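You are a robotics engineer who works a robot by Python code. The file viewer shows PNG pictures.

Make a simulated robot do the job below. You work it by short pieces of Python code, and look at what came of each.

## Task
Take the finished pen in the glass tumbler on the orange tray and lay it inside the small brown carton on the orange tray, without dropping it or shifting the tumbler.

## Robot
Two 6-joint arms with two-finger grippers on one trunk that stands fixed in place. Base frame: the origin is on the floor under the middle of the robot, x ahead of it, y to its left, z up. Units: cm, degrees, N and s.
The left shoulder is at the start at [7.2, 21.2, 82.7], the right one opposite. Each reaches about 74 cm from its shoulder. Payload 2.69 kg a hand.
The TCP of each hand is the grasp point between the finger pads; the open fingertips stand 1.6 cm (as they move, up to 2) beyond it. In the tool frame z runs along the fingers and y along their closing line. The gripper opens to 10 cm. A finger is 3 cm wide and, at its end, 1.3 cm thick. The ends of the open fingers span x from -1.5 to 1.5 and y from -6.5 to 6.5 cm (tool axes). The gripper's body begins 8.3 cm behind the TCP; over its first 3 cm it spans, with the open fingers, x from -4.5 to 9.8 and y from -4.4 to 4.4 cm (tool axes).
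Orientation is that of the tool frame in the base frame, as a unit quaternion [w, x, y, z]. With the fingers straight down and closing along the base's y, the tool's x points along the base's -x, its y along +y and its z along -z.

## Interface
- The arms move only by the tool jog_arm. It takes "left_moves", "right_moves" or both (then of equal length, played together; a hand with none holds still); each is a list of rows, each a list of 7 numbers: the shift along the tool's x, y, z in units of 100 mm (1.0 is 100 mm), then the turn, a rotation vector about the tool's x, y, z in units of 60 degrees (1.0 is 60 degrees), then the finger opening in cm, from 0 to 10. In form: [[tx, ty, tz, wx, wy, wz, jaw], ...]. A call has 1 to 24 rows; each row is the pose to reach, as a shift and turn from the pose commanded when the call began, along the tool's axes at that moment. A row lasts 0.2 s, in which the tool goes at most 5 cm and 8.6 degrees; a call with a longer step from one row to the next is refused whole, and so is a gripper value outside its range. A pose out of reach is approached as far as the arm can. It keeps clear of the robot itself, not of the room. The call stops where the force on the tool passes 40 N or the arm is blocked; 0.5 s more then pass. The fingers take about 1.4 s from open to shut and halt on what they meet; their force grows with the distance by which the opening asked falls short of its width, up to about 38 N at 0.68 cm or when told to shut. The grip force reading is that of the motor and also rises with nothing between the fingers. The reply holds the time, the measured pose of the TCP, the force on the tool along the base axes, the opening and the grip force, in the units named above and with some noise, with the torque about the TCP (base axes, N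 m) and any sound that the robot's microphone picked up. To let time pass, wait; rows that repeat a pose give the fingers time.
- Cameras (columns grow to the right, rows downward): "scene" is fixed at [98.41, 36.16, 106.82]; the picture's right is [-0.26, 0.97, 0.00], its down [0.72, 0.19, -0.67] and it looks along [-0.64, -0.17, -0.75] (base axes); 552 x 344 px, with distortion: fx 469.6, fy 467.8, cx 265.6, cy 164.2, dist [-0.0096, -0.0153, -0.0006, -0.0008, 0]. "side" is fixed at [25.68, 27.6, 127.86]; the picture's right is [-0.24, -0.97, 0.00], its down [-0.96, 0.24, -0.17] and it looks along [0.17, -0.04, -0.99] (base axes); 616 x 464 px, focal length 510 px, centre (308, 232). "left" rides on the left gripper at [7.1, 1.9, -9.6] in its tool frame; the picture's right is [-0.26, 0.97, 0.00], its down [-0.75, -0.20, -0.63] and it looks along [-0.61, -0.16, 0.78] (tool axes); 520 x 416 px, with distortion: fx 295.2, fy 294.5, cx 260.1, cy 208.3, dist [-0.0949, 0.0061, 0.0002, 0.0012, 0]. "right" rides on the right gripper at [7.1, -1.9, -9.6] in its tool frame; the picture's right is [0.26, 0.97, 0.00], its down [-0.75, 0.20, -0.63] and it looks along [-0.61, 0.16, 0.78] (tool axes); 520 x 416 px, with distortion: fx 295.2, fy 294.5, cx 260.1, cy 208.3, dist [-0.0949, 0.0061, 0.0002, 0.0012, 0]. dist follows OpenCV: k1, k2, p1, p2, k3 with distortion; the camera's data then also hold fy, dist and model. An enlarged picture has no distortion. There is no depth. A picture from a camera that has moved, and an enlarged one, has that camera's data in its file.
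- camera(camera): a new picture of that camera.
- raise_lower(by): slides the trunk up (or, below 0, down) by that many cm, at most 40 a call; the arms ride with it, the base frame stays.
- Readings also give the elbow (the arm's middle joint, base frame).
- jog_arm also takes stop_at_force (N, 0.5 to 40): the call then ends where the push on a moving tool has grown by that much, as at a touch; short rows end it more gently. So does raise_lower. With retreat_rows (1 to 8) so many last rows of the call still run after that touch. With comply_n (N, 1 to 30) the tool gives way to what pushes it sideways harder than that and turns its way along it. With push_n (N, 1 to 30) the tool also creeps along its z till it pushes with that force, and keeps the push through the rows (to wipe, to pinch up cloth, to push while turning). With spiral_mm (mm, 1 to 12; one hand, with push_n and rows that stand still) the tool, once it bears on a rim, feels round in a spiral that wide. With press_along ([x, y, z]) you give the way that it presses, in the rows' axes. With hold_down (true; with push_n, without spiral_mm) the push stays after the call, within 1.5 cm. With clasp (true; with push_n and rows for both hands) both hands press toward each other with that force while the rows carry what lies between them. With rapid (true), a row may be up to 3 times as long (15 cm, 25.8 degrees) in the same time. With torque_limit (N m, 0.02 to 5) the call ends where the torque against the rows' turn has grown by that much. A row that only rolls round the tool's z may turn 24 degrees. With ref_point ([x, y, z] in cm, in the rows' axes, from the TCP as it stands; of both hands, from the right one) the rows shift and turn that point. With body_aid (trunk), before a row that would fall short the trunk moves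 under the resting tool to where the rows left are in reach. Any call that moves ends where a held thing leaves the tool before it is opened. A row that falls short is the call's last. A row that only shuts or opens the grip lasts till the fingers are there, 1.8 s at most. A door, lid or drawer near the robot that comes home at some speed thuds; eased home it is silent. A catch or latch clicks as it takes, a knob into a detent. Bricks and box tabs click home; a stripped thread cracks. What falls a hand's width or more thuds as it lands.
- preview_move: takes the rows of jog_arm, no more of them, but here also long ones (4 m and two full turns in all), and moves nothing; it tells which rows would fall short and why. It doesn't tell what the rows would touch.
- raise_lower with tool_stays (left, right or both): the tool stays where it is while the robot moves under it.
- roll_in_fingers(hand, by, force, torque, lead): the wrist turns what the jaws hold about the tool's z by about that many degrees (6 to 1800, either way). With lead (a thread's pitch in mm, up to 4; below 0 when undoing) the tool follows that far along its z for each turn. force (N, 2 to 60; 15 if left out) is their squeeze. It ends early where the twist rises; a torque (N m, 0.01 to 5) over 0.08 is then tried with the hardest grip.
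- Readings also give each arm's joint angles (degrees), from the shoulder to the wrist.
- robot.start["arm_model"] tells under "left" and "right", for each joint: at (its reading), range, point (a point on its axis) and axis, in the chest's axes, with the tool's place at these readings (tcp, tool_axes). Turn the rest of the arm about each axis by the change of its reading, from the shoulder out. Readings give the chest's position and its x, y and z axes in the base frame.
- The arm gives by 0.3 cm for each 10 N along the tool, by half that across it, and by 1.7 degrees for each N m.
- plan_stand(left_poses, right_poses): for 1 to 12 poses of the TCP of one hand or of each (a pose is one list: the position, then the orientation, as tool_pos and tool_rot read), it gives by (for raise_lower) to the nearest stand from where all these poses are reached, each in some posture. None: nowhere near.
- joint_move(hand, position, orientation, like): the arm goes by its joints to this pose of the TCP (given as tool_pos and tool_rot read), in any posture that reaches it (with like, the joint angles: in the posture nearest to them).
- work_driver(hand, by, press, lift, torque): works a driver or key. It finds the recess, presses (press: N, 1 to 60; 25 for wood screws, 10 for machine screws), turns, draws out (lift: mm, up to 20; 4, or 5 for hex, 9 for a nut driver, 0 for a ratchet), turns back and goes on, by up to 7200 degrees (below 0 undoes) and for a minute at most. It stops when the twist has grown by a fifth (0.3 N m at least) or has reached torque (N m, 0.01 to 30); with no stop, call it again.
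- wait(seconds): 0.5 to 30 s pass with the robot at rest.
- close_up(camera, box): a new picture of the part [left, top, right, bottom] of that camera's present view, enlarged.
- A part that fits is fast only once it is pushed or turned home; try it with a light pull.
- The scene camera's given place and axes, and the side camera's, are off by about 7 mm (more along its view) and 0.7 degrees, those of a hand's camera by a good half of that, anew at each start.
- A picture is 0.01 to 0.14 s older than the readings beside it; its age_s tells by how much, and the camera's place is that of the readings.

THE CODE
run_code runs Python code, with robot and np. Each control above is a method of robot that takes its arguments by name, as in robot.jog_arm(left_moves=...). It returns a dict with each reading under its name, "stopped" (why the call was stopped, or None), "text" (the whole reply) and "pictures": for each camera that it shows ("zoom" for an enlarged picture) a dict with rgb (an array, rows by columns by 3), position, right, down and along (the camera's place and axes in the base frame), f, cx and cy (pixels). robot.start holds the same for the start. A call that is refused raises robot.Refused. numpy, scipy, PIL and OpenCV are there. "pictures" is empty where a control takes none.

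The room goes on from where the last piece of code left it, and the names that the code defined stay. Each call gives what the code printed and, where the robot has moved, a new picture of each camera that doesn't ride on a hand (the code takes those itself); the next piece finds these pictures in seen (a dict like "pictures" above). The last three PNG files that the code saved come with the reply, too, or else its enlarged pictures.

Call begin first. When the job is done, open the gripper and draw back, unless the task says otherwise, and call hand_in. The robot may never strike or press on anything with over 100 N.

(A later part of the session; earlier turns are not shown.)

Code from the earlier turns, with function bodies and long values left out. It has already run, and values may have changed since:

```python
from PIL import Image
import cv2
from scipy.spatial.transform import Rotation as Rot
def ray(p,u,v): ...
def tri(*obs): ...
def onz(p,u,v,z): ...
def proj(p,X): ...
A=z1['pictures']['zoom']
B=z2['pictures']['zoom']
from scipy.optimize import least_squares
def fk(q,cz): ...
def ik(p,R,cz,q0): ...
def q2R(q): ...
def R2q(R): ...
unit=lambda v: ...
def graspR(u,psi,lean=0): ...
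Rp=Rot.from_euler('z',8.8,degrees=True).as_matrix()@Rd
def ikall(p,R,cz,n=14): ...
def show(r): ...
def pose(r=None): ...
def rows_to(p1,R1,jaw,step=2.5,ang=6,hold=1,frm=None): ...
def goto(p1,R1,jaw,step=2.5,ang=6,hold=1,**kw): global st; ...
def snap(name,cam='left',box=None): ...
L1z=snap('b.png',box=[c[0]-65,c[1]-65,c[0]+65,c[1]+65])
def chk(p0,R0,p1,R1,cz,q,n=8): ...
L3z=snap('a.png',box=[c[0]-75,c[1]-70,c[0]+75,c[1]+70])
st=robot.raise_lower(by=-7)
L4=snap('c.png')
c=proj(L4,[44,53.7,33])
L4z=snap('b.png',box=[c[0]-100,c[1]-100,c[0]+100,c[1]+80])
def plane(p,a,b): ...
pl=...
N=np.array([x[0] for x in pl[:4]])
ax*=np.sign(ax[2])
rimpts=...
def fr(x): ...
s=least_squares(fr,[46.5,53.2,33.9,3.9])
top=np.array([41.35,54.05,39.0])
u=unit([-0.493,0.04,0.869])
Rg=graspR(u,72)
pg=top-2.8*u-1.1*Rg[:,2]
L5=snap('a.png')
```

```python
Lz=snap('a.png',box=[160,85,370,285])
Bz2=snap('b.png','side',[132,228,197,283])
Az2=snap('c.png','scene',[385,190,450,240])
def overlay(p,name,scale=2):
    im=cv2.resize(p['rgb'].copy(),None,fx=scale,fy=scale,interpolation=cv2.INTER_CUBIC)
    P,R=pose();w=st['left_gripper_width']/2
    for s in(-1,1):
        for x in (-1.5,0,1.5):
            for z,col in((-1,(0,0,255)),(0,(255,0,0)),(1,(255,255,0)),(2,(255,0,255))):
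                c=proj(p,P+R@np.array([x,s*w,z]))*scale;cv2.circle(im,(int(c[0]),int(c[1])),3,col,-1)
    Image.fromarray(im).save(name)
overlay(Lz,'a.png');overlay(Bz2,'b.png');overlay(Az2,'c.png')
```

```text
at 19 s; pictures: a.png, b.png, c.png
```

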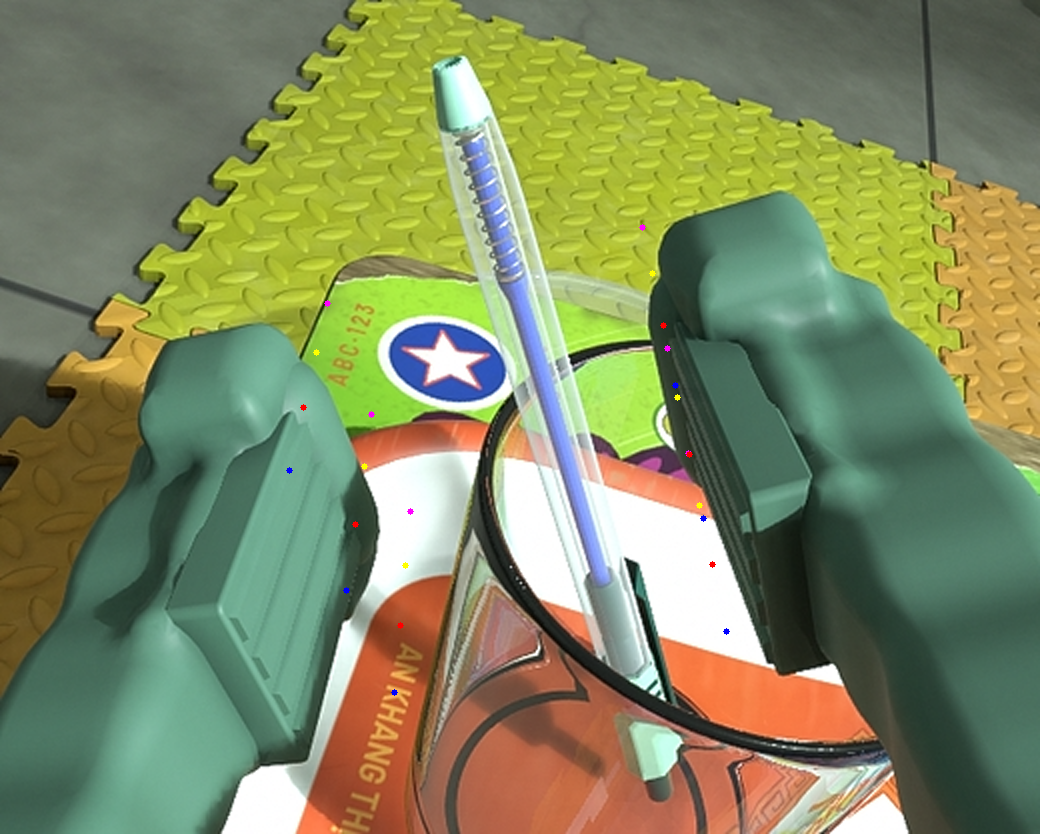

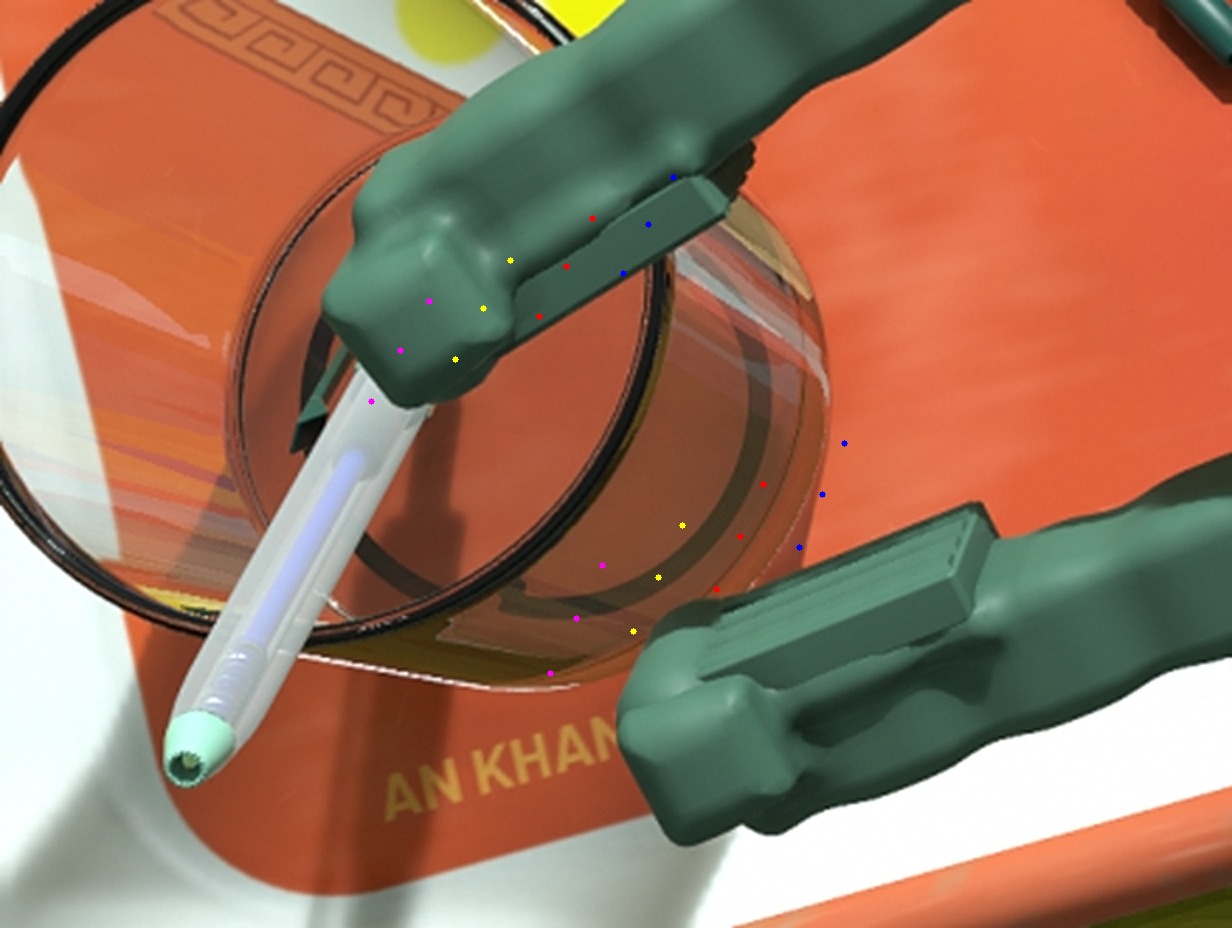

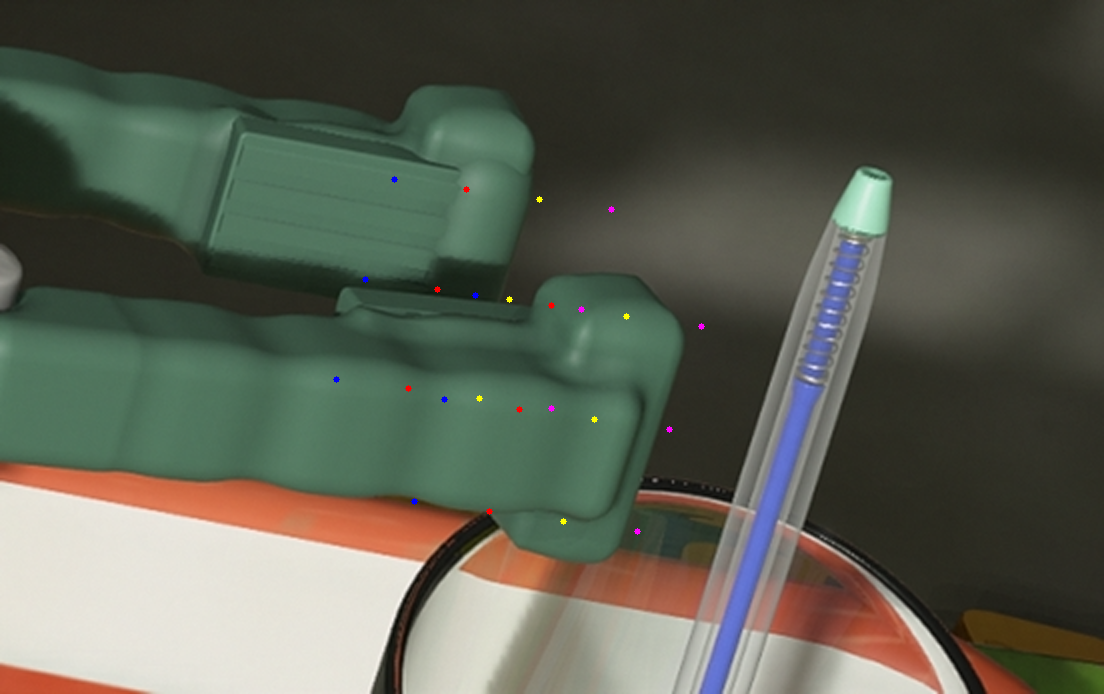

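```python
st=robot.jog_arm(left_moves=[[0,0,0,0,0,0,1.0]]*2);show(st)
Lz=snap('a.png',box=[160,85,370,285])
Bz2=snap('b.png','side',[132,228,197,283])
Az2=snap('c.png','scene',[385,190,450,240])
overlay(Lz,'a.png');overlay(Bz2,'b.png');overlay(Az2,'c.png')
```

```text
{'stopped': None, 't': 20.3, 'left_tool_pos': [43.65, 49.18, 37.33], 'left_tool_rot': [-0.391, 0.323, 0.685, 0.523], 'left_ft_force': [-0.5, -0.4, 0.2], 'left_mean force': [0.1, 0.19, -0.1], 'left_ft_torque': [0.0, -0.03, 0.01], 'left_gripper_width': 0.99, 'left_grasp_force': 0.1, 'left_joint angles': [28.9, 13.8, 0.0, 46.0, -64.6, -96.6, -45.5], 'left_elbow': [24.22, 26.52, 43.61], "left joints allow a turn about the tool's z of": [120.0, -210.0], 'chest position': [-0.03, 0.05, 66.7]}
["left joints allow a turn about the tool's z of: [120.0, -210.0]"]
at 20 s; pictures: scene, side, a.png, b.png, c.png
```

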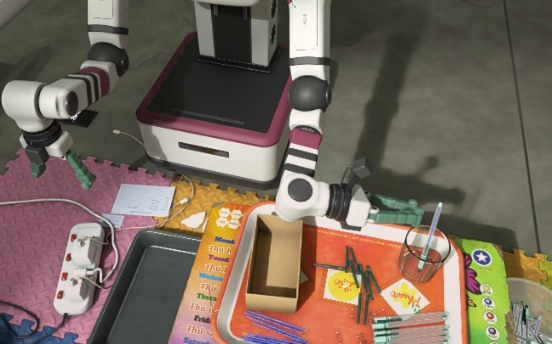

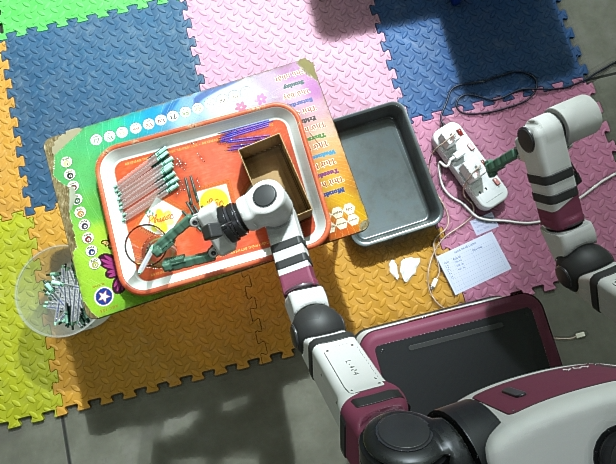

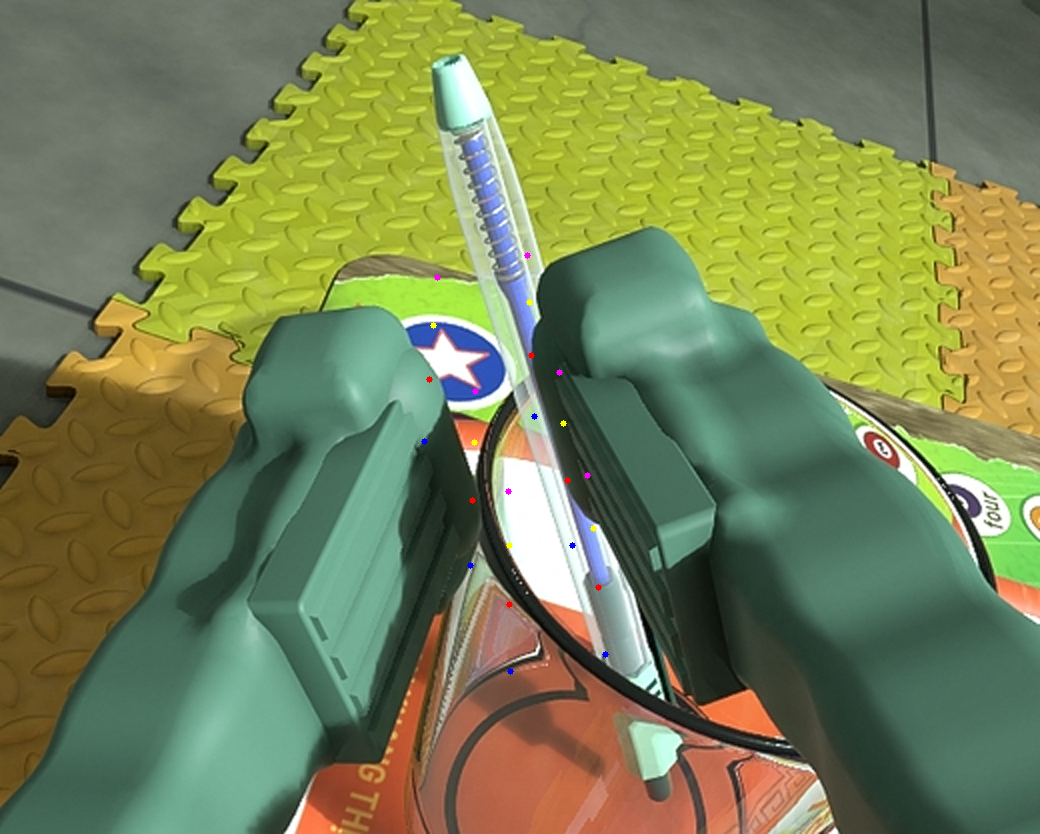

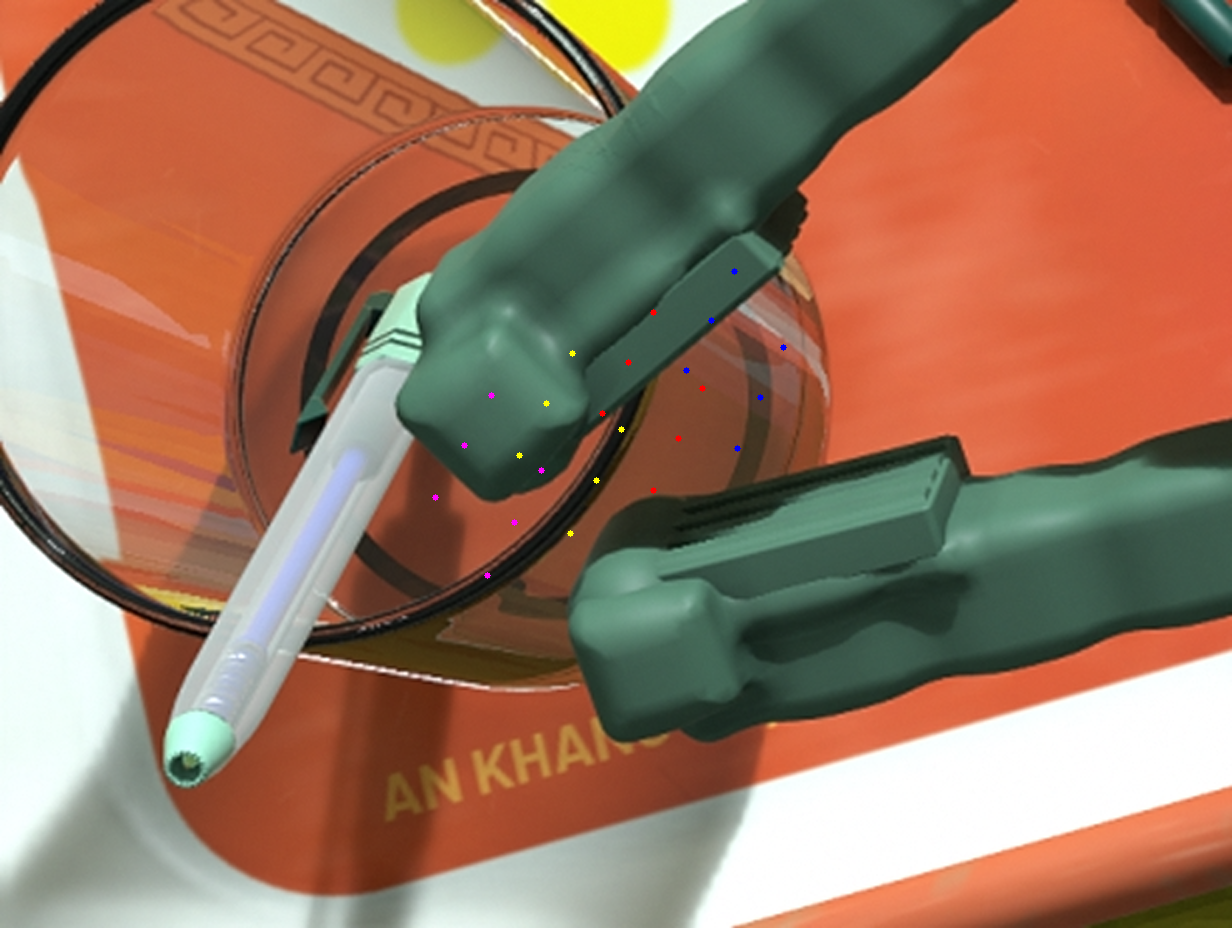

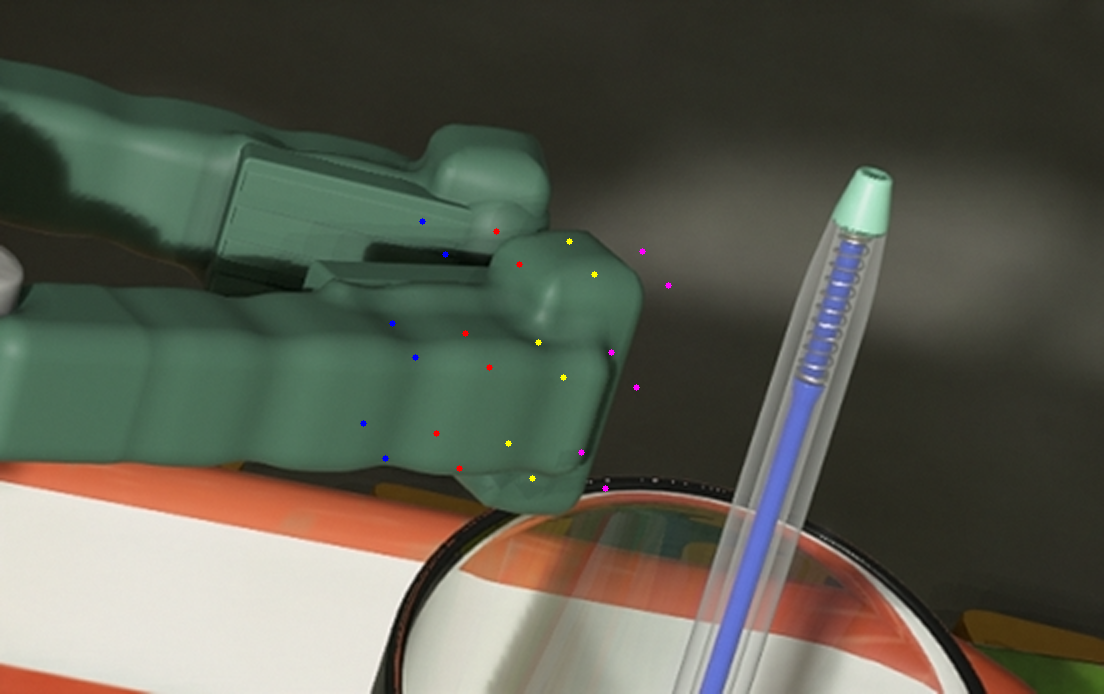

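```python
P,R=pose();T=lambda X:(R.T@(np.array(X)-P)).round(2)
F={'lowpad':((300,603),(935,512),(245,152)),'uppad':((652,548),(783,258),(318,262)),'tip':((449,60),(186,768),(874,172)),'springend':((511,280),(238,660),(809,384))}
for k,(a,b,c) in F.items():
    o=[(Lz,a[0]/2,a[1]/2),(Bz2,b[0]/2,b[1]/2),(Az2,c[0]/2,c[1]/2)]
    for nm,oo in(('fixed',o[1:]),('hand+side',o[:2]),('hand+scene',o[::2])):
        X,e=tri(*oo);print(k,nm,T(X),e)
print('est tip',T(top),'axis',R.T@u)
print('tip hand',T(tri((L1z,289,256),(L3z,225,60),(L4z,232,73),(Lz,449/2,30))[0]))
```

```text
lowpad fixed [ 1.48 -2.13 -2.67] [0.25, 0.25]
lowpad hand+side [ 0.93 -1.97 -2.18] [0.26, 0.26]
lowpad hand+scene [ 1.86 -1.2  -3.28] [0.03, 0.03]
uppad fixed [ 1.4   1.04 -2.66] [0.18, 0.18]
uppad hand+side [ 1.07  1.15 -2.42] [0.15, 0.15]
uppad hand+scene [ 1.5   1.32 -2.96] [0.01, 0.01]
tip fixed [ 3.09 -0.52  4.97] [0.23, 0.23]
tip hand+side [ 2.67 -0.35  5.36] [0.21, 0.21]
tip hand+scene [ 3.07 -0.07  4.47] [0.16, 0.16]
springend fixed [-0.05 -0.56  5.09] [0.3, 0.3]
springend hand+side [-0.52 -0.39  5.56] [0.21, 0.21]
springend hand+scene [ 0.06 -0.06  4.49] [0.07, 0.07]
est tip [2.74 0.01 4.93] axis [ 0.99994098 -0.00686855  0.00841812]
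tip hand [2.68 0.02 4.99]
at 20 s; pictures: none, as the robot has not moved
```

```python
st=robot.jog_arm(left_moves=[[0,0,0,0,0,0,3.0]]);
st=robot.jog_arm(left_moves=[[0,0,0.5*k/8,0,0,0,3.0] for k in range(1,9)]+[[0,0,.5,0,0,0,3.0]],stop_at_force=3);show(st)
Lz=snap('a.png',box=[140,65,390,315])
Bz2=snap('b.png','side',[120,228,185,290])
Az2=snap('c.png','scene',[400,190,465,250])
```

```text
{'stopped': None, 't': 23.6, 'left_tool_pos': [42.55, 53.96, 36.54], 'left_tool_rot': [-0.39, 0.324, 0.685, 0.524], 'left_ft_force': [0.1, -0.6, 0.7], 'left_ft_torque': [0.03, 0.01, 0.0], 'left_gripper_width': 3.0, 'left_grasp_force': 0.0, 'left_joint angles': [27.9, 19.1, 0.0, 42.4, -60.8, -91.1, -43.2], 'left_elbow': [23.66, 29.0, 44.1], "left joints allow a turn about the tool's z of": [120.0, -210.0], 'chest position': [-0.03, 0.06, 66.7]}
["left joints allow a turn about the tool's z of: [120.0, -210.0]"]
at 24 s; pictures: scene, side, a.png, b.png, c.png
```

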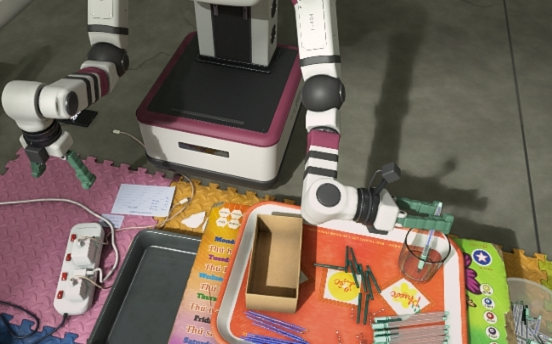

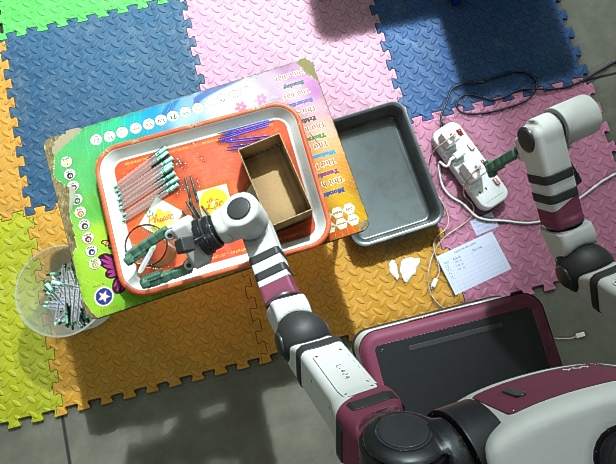

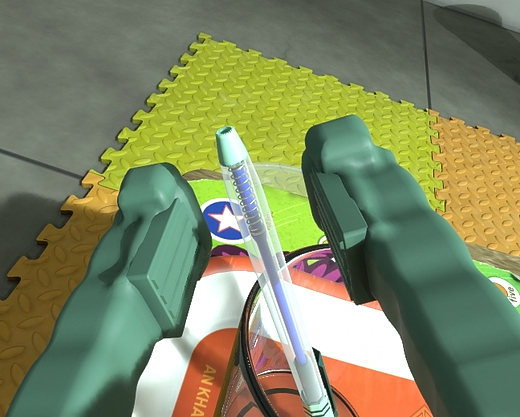

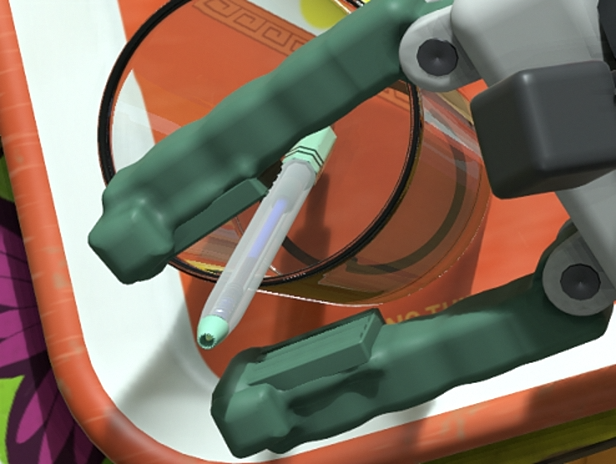

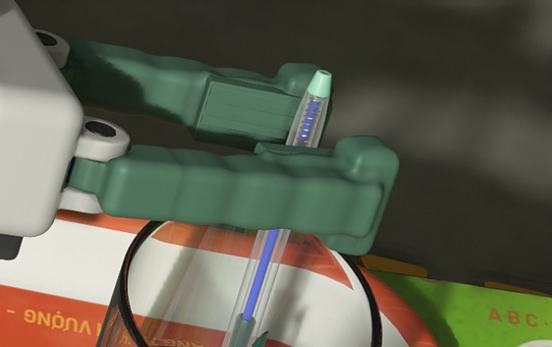

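```python
st=robot.jog_arm(left_moves=[[0,0,0,0,0,0,j] for j in (2.5,2.0,1.6,1.2,0.8,0.45,0.45,0.45)]);show(st)
Lz=snap('a.png',box=[140,65,390,315])
Bz2=snap('b.png','side',[120,218,185,290])
Az2=snap('c.png','scene',[385,190,475,290])
```

```text
{'stopped': None, 't': 26.4, 'left_tool_pos': [42.57, 54.0, 36.59], 'left_tool_rot': [-0.391, 0.324, 0.685, 0.523], 'left_ft_force': [-0.4, 0.2, 0.6], 'left_mean force': [0.05, -0.04, -0.07], 'left_ft_torque': [0.03, -0.01, 0.03], 'left_gripper_width': 0.38, 'left_grasp_force': 0.8, 'left_joint angles': [27.9, 19.1, 0.0, 42.4, -60.7, -91.1, -43.4], 'left_elbow': [23.66, 29.0, 44.1], "left joints allow a turn about the tool's z of": [120.0, -210.0], 'chest position': [-0.03, 0.06, 66.7]}
["left joints allow a turn about the tool's z of: [120.0, -210.0]"]
at 26 s; pictures: scene, side, a.png, b.png, c.png
```

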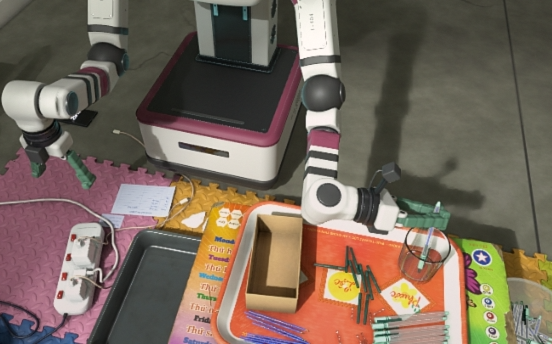

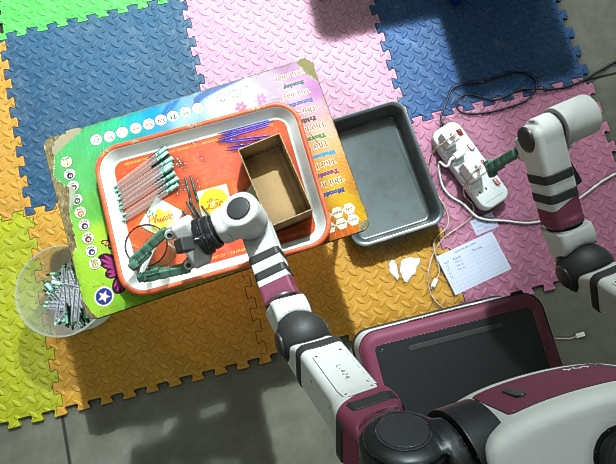

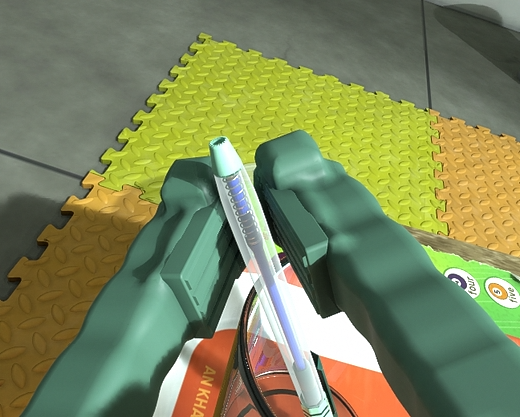

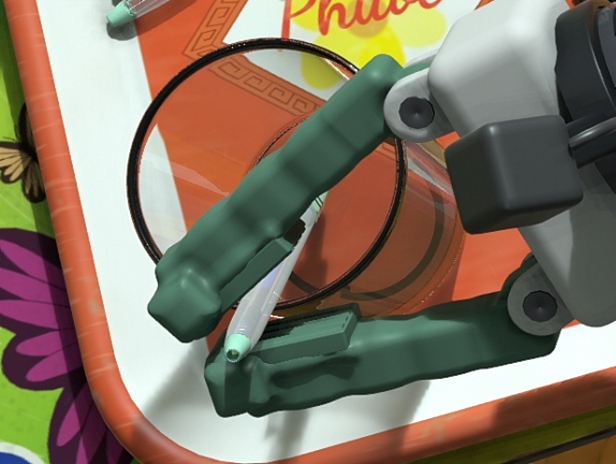

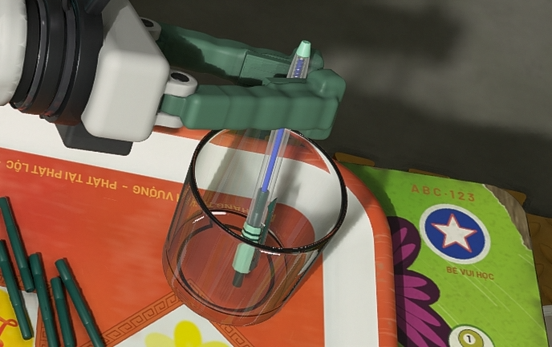

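```python
P,R=pose();T=lambda X:(R.T@(np.array(X)-P)).round(2)
o=[(Lz,218,141),(Bz2,233,354),(Az2,306,43)]
for nm,oo in(('fixed',o[1:]),('hand+side',o[:2]),('hand+scene',o[::2])):
    X,e=tri(*oo);print(nm,T(X),e)
st=robot.wait(seconds=0.5);show(st)
Lz3=snap('a.png',box=[205,130,325,250])
Bz3=snap('b.png','side',[130,250,170,285])
Az3=snap('c.png','scene',[415,195,455,228])
```

```text
fixed [ 2.97 -0.53 -0.34] [0.23, 0.23]
hand+side [ 2.57 -0.35  0.07] [0.21, 0.21]
hand+scene [ 3.08  0.04 -0.89] [0.08, 0.08]
{'stopped': None, 't': 26.9, 'left_tool_pos': [42.56, 54.01, 36.59], 'left_tool_rot': [-0.391, 0.324, 0.685, 0.523], 'left_ft_force': [-0.8, -0.1, 0.1], 'left_mean force': [0.25, -0.26, -0.02], 'left_ft_torque': [-0.03, 0.0, 0.0], 'left_gripper_width': 0.38, 'left_grasp_force': 0.0, 'left_joint angles': [27.9, 19.1, 0.0, 42.4, -60.7, -91.1, -43.4], 'left_elbow': [23.66, 29.0, 44.1], 'chest position': [-0.03, 0.06, 66.7]}
at 27 s; pictures: scene, side, a.png, b.png, c.png
```

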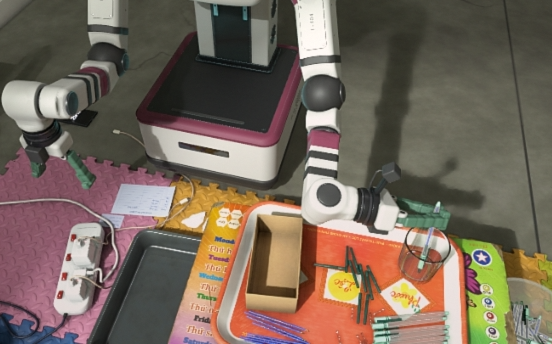

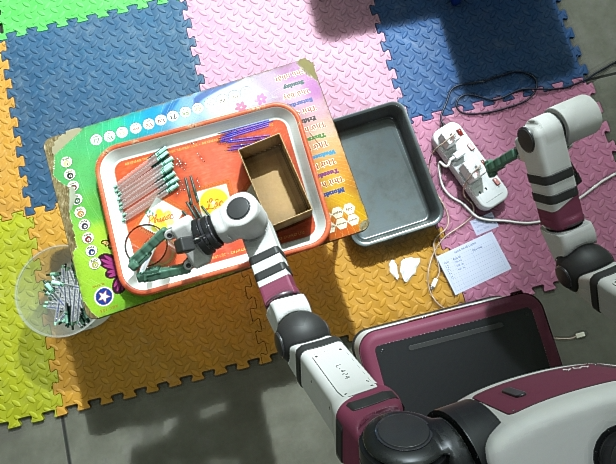

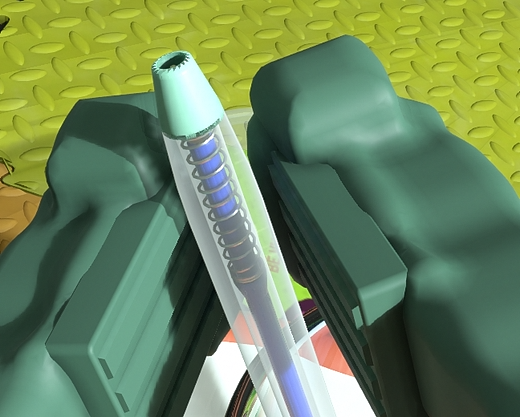

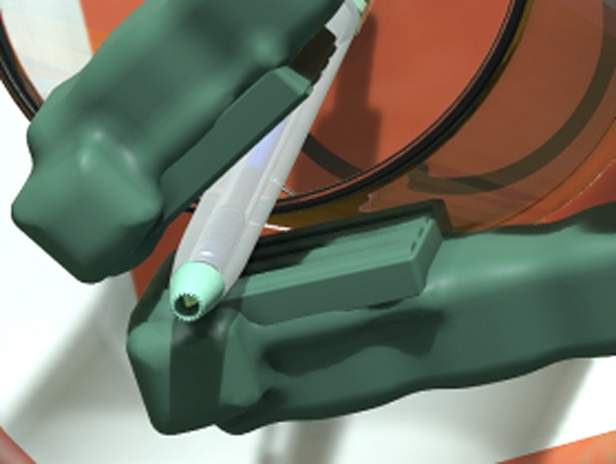

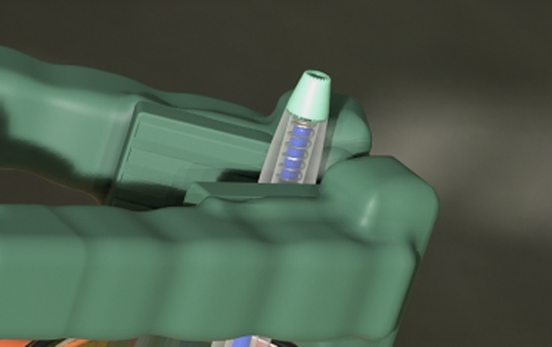

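```python
st=robot.jog_arm(left_moves=[[0,0,0,0,0,0,0.0]]*4);show(st)
st=robot.wait(seconds=1);show(st)
Lz4=snap('a.png',box=[205,130,325,250])
Bz4=snap('b.png','side',[130,250,170,285])
Az4=snap('c.png','scene',[385,190,475,290])
```

```text
{'stopped': None, 't': 28.8, 'left_tool_pos': [42.57, 54.01, 36.59], 'left_tool_rot': [-0.391, 0.324, 0.685, 0.523], 'left_ft_force': [-0.2, 0.7, 1.2], 'left_mean force': [0.28, 0.1, 0.46], 'left_ft_torque': [-0.01, -0.04, 0.0], 'left_gripper_width': 0.02, 'left_grasp_force': 33.2, 'left_joint angles': [27.9, 19.1, 0.0, 42.4, -60.7, -91.1, -43.3], 'left_elbow': [23.66, 29.0, 44.1], "left joints allow a turn about the tool's z of": [120.0, -210.0], 'chest position': [-0.03, 0.05, 66.7]}
["left joints allow a turn about the tool's z of: [120.0, -210.0]"]
{'stopped': None, 't': 29.8, 'left_tool_pos': [42.57, 54.01, 36.59], 'left_tool_rot': [-0.391, 0.324, 0.685, 0.523], 'left_ft_force': [-0.2, -0.5, 0.7], 'left_mean force': [-0.02, -0.04, 0.55], 'left_ft_torque': [-0.04, -0.03, -0.03], 'left_gripper_width': 0.02, 'left_grasp_force': 33.6, 'left_joint angles': [27.9, 19.1, 0.0, 42.4, -60.7, -91.1, -43.3], 'left_elbow': [23.66, 29.0, 44.1], 'chest position': [-0.03, 0.05, 66.7]}
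at 30 s; pictures: scene, side, a.png, b.png, c.png
```

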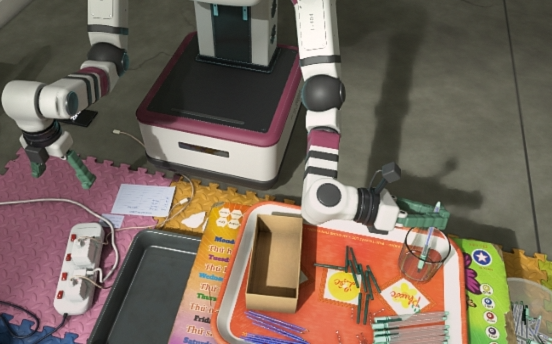

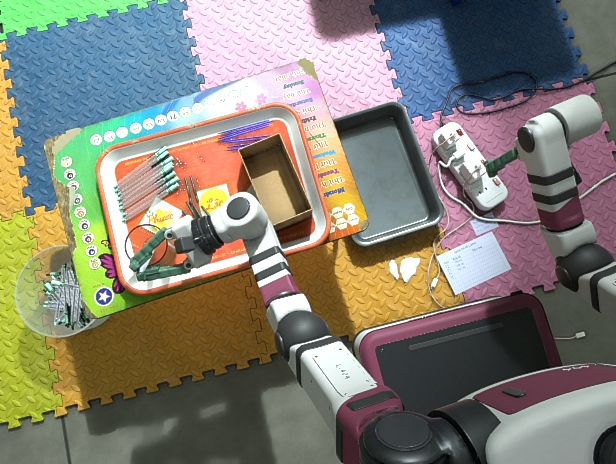

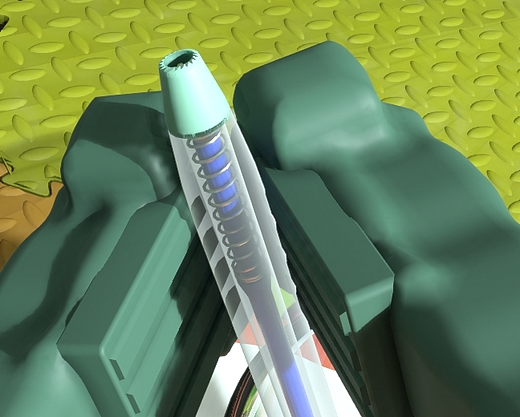

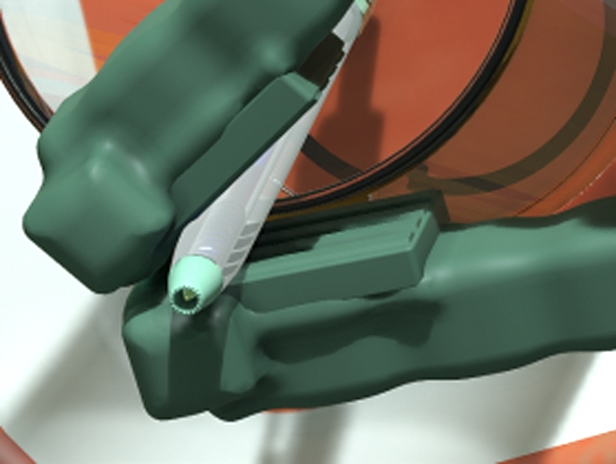

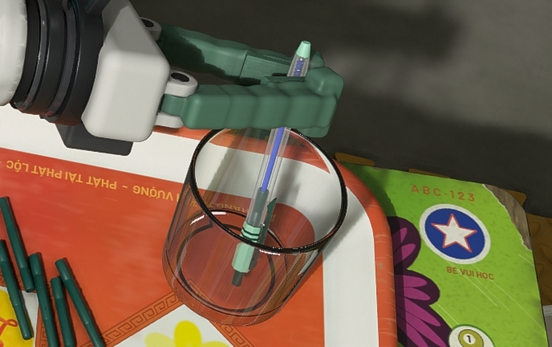

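```python
P,R=pose();goto(P+[0,0,2],R,0.0,step=0.5,stop_at_force=4)
Lz5=snap('a.png',box=[140,65,390,345])
Az5=snap('c.png','scene',[385,190,475,290])
```

```text
{'stopped': None, 't': 30.9, 'left_tool_pos': [42.62, 53.91, 38.46], 'left_tool_rot': [-0.391, 0.324, 0.685, 0.523], 'left_ft_force': [0.4, -0.7, 0.5], 'left_ft_torque': [0.06, -0.01, 0.0], 'left_gripper_width': 0.02, 'left_grasp_force': 33.3, 'left_joint angles': [26.9, 19.9, 0.0, 48.7, -60.2, -93.3, -48.3], 'left_elbow': [23.52, 29.47, 44.1], "left joints allow a turn about the tool's z of": [120.0, -220.0], 'chest position': [-0.03, 0.06, 66.7]}
["left joints allow a turn about the tool's z of: [120.0, -220.0]"]
err [ 0.05 -0.1  -0.13] 0.0
at 31 s; pictures: scene, side, a.png, c.png
```

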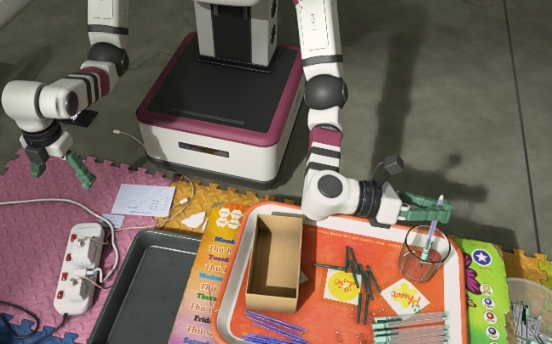

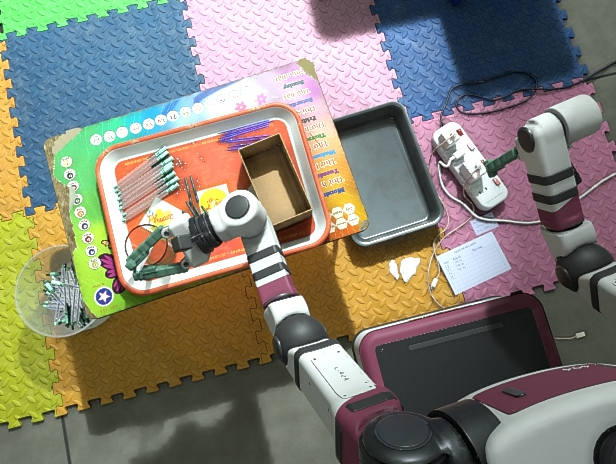

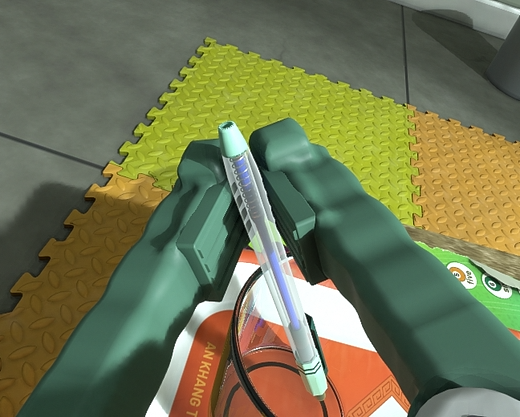

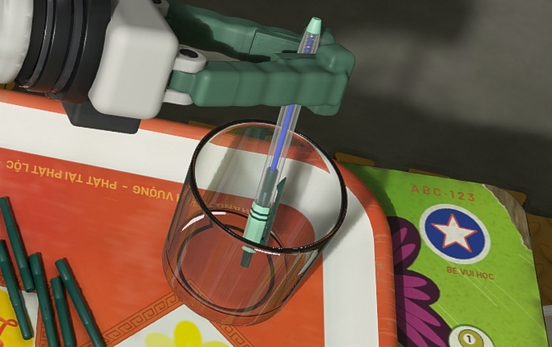

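```python
P,R=pose();goto(P+[-1.0,0,3],R,0.0,step=0.6,stop_at_force=4)
st=robot.raise_lower(by=10,stop_at_force=5);show(st)
Lz6=snap('a.png',box=[140,65,390,345])
Az6=snap('c.png','scene',[385,140,485,290])
Bz6=snap('b.png','side',[95,205,200,295])
```

```text
{'stopped': None, 't': 32.8, 'left_tool_pos': [41.55, 53.95, 41.54], 'left_tool_rot': [-0.392, 0.325, 0.684, 0.523], 'left_ft_force': [-0.3, 0.3, -0.5], 'left_ft_torque': [-0.04, -0.01, 0.02], 'left_gripper_width': 0.02, 'left_grasp_force': 32.9, 'left_joint angles': [24.3, 21.5, 0.0, 59.8, -59.6, -96.8, -56.0], 'left_elbow': [22.21, 30.45, 43.75], "left joints allow a turn about the tool's z of": [110.0, -220.0], 'chest position': [-0.03, 0.05, 66.7]}
["left joints allow a turn about the tool's z of: [110.0, -220.0]"]
err [-0.07  0.04  0.08] 0.2
{'stopped': None, 't': 39.9, 'left_tool_pos': [41.61, 53.9, 51.4], 'left_tool_rot': [-0.39, 0.325, 0.684, 0.523], 'left_ft_force': [0.1, -0.1, 1.1], 'left_ft_torque': [0.02, 0.0, -0.01], 'left_gripper_width': 0.02, 'left_grasp_force': 33.0, 'left_joint angles': [24.3, 21.4, 0.0, 59.8, -59.7, -96.8, -56.0], 'left_elbow': [22.28, 30.65, 53.64], 'chest position': [-0.04, 0.01, 76.52]}
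at 40 s; pictures: scene, side, a.png, c.png, b.png
```

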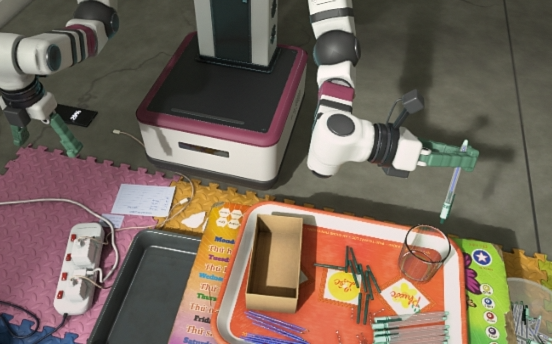

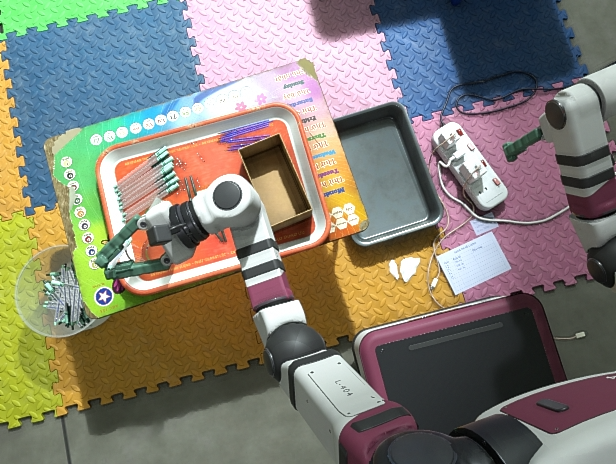

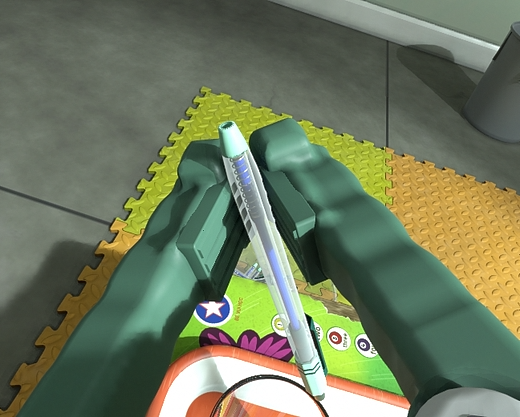

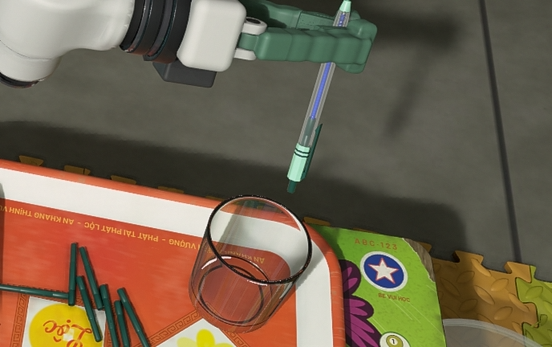

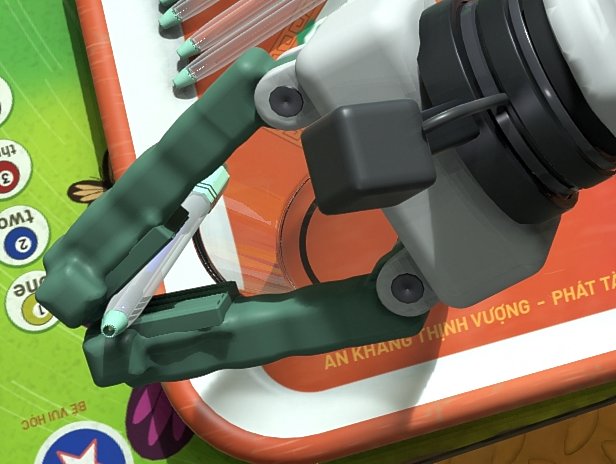

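```python
P,R=pose();T=lambda X:(R.T@(np.array(X)-P)).round(2)
print('tip',T(tri((Az6,346,2),(Bz6,109,330))[0]),'butt',T(tri((Az6,291,190),(Lz6,321,398))[0]))
cz=st['chest position'][2]
Pa=np.array([49.8,26.3,39.5]);qa=np.array(st['left_joint angles']);qb,e=ik(Pa,Rp,cz,[35,7,0,78,10,-111,17]);print(qb,e)
path=[]
for k in range(1,23):
    q=qa+(qb-qa)*k/22;p,RR,pts=fk(q,cz);path.append((p,RR))
    if k%2==0: print(k,p.round(1),RR[:,2].round(2),'butt',(p-11.6*RR[:,0]).round(1))
rows=[[float(x) for x in [*(R.T@(p-P)/10),*(np.degrees(Rot.from_matrix(R.T@RR).as_rotvec())/60),0.0]] for p,RR in path]
print(robot.preview_move(left_moves=rows)['text'])
```

```text
tip [ 3.13 -0.32 -0.29] butt [-11.37   0.03  -0.15]
[  33.6    8.6    0.    78.1   10.6 -110.3   17.4] 0.0
2 [42.1 52.9 49.5] [-0.19  0.94 -0.28] butt [49.2 51.6 40.4]
4 [42.7 51.5 47.5] [-0.18  0.9  -0.4 ] butt [51.1 49.6 39.7]
6 [43.4 49.7 45.7] [-0.16  0.84 -0.52] butt [52.9 47.5 39.3]
8 [44.3 47.6 44.1] [-0.14  0.76 -0.63] butt [54.5 45.4 39. ]
10 [45.2 45.2 42.6] [-0.12  0.68 -0.73] butt [56.  43.2 38.9]
12 [46.1 42.6 41.3] [-0.09  0.58 -0.81] butt [57.3 40.9 38.9]
14 [47.  39.7 40.3] [-0.06  0.47 -0.88] butt [58.4 38.6 38.9]
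16 [47.9 36.6 39.6] [-0.04  0.36 -0.93] butt [59.4 36.1 39. ]
18 [48.6 33.3 39.3] [-0.02  0.24 -0.97] butt [60.2 33.6 39.1]
20 [49.3 29.8 39.2] [-0.01  0.12 -0.99] butt [60.8 30.9 39.3]
22 [49.8 26.4 39.5] [-0.  0. -1.] butt [61.2 28.1 39.5]
every row is in reach
at 40 s; pictures: scene, side
```

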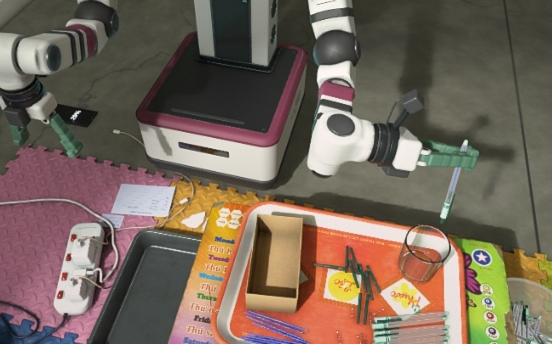

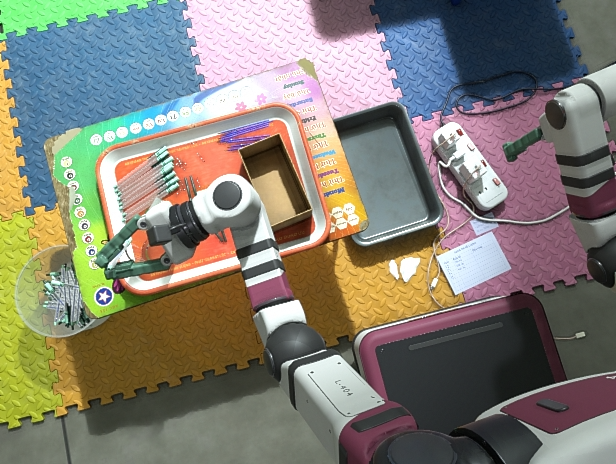

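```python
st=robot.jog_arm(left_moves=rows+[rows[-1]]);show(st)
L7=snap('a.png')
Az7=snap('b.png','scene',[205,150,345,330])
Bz7=snap('c.png','side',[215,110,345,245])
```

```text
{'stopped': None, 't': 44.8, 'left_tool_pos': [49.78, 26.4, 39.69], 'left_tool_rot': [0.004, -0.077, 0.997, 0.0], 'left_ft_force': [0.8, -0.3, 0.7], 'left_ft_torque': [-0.03, 0.0, -0.05], 'left_gripper_width': 0.02, 'left_grasp_force': 33.6, 'left_joint angles': [33.3, 8.6, 0.0, 78.8, 10.6, -110.2, 17.4], 'left_elbow': [25.98, 23.54, 54.5], "left joints allow a turn about the tool's z of": [190.0, -150.0], 'chest position': [-0.04, 0.01, 76.52]}
["left joints allow a turn about the tool's z of: [190.0, -150.0]"]
at 45 s; pictures: scene, side, a.png, b.png, c.png
```

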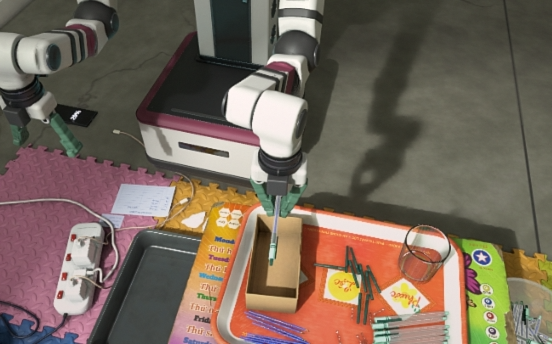

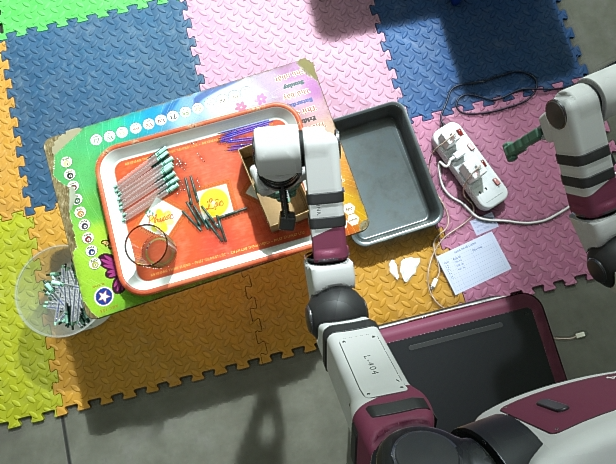

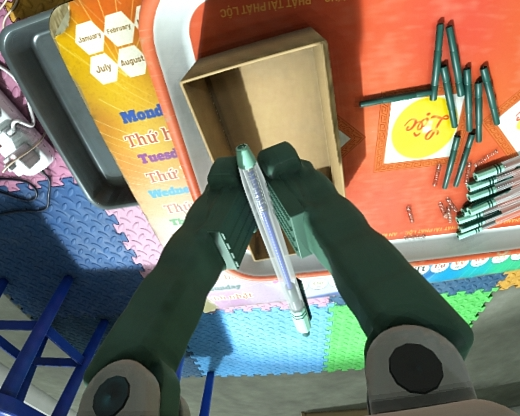

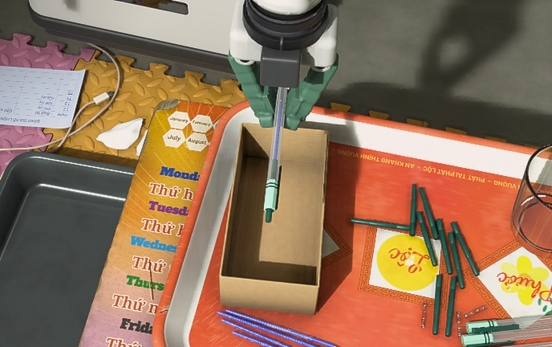

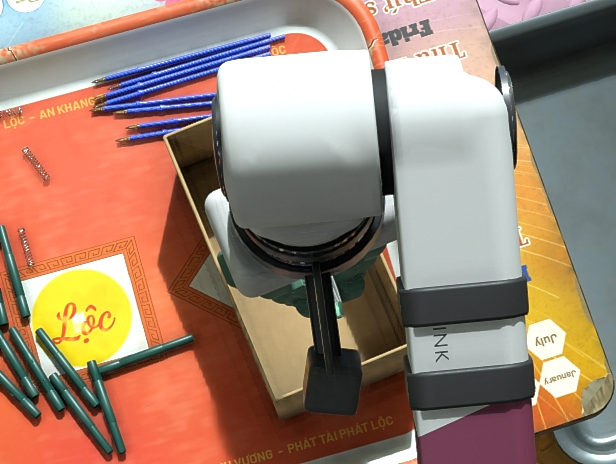

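```python
Lz7=snap('a.png',box=[160,15,370,183])
Lz8=snap('b.png',box=[210,165,380,301])
P,R=pose()
```

```text
at 45 s; pictures: a.png, b.png
```

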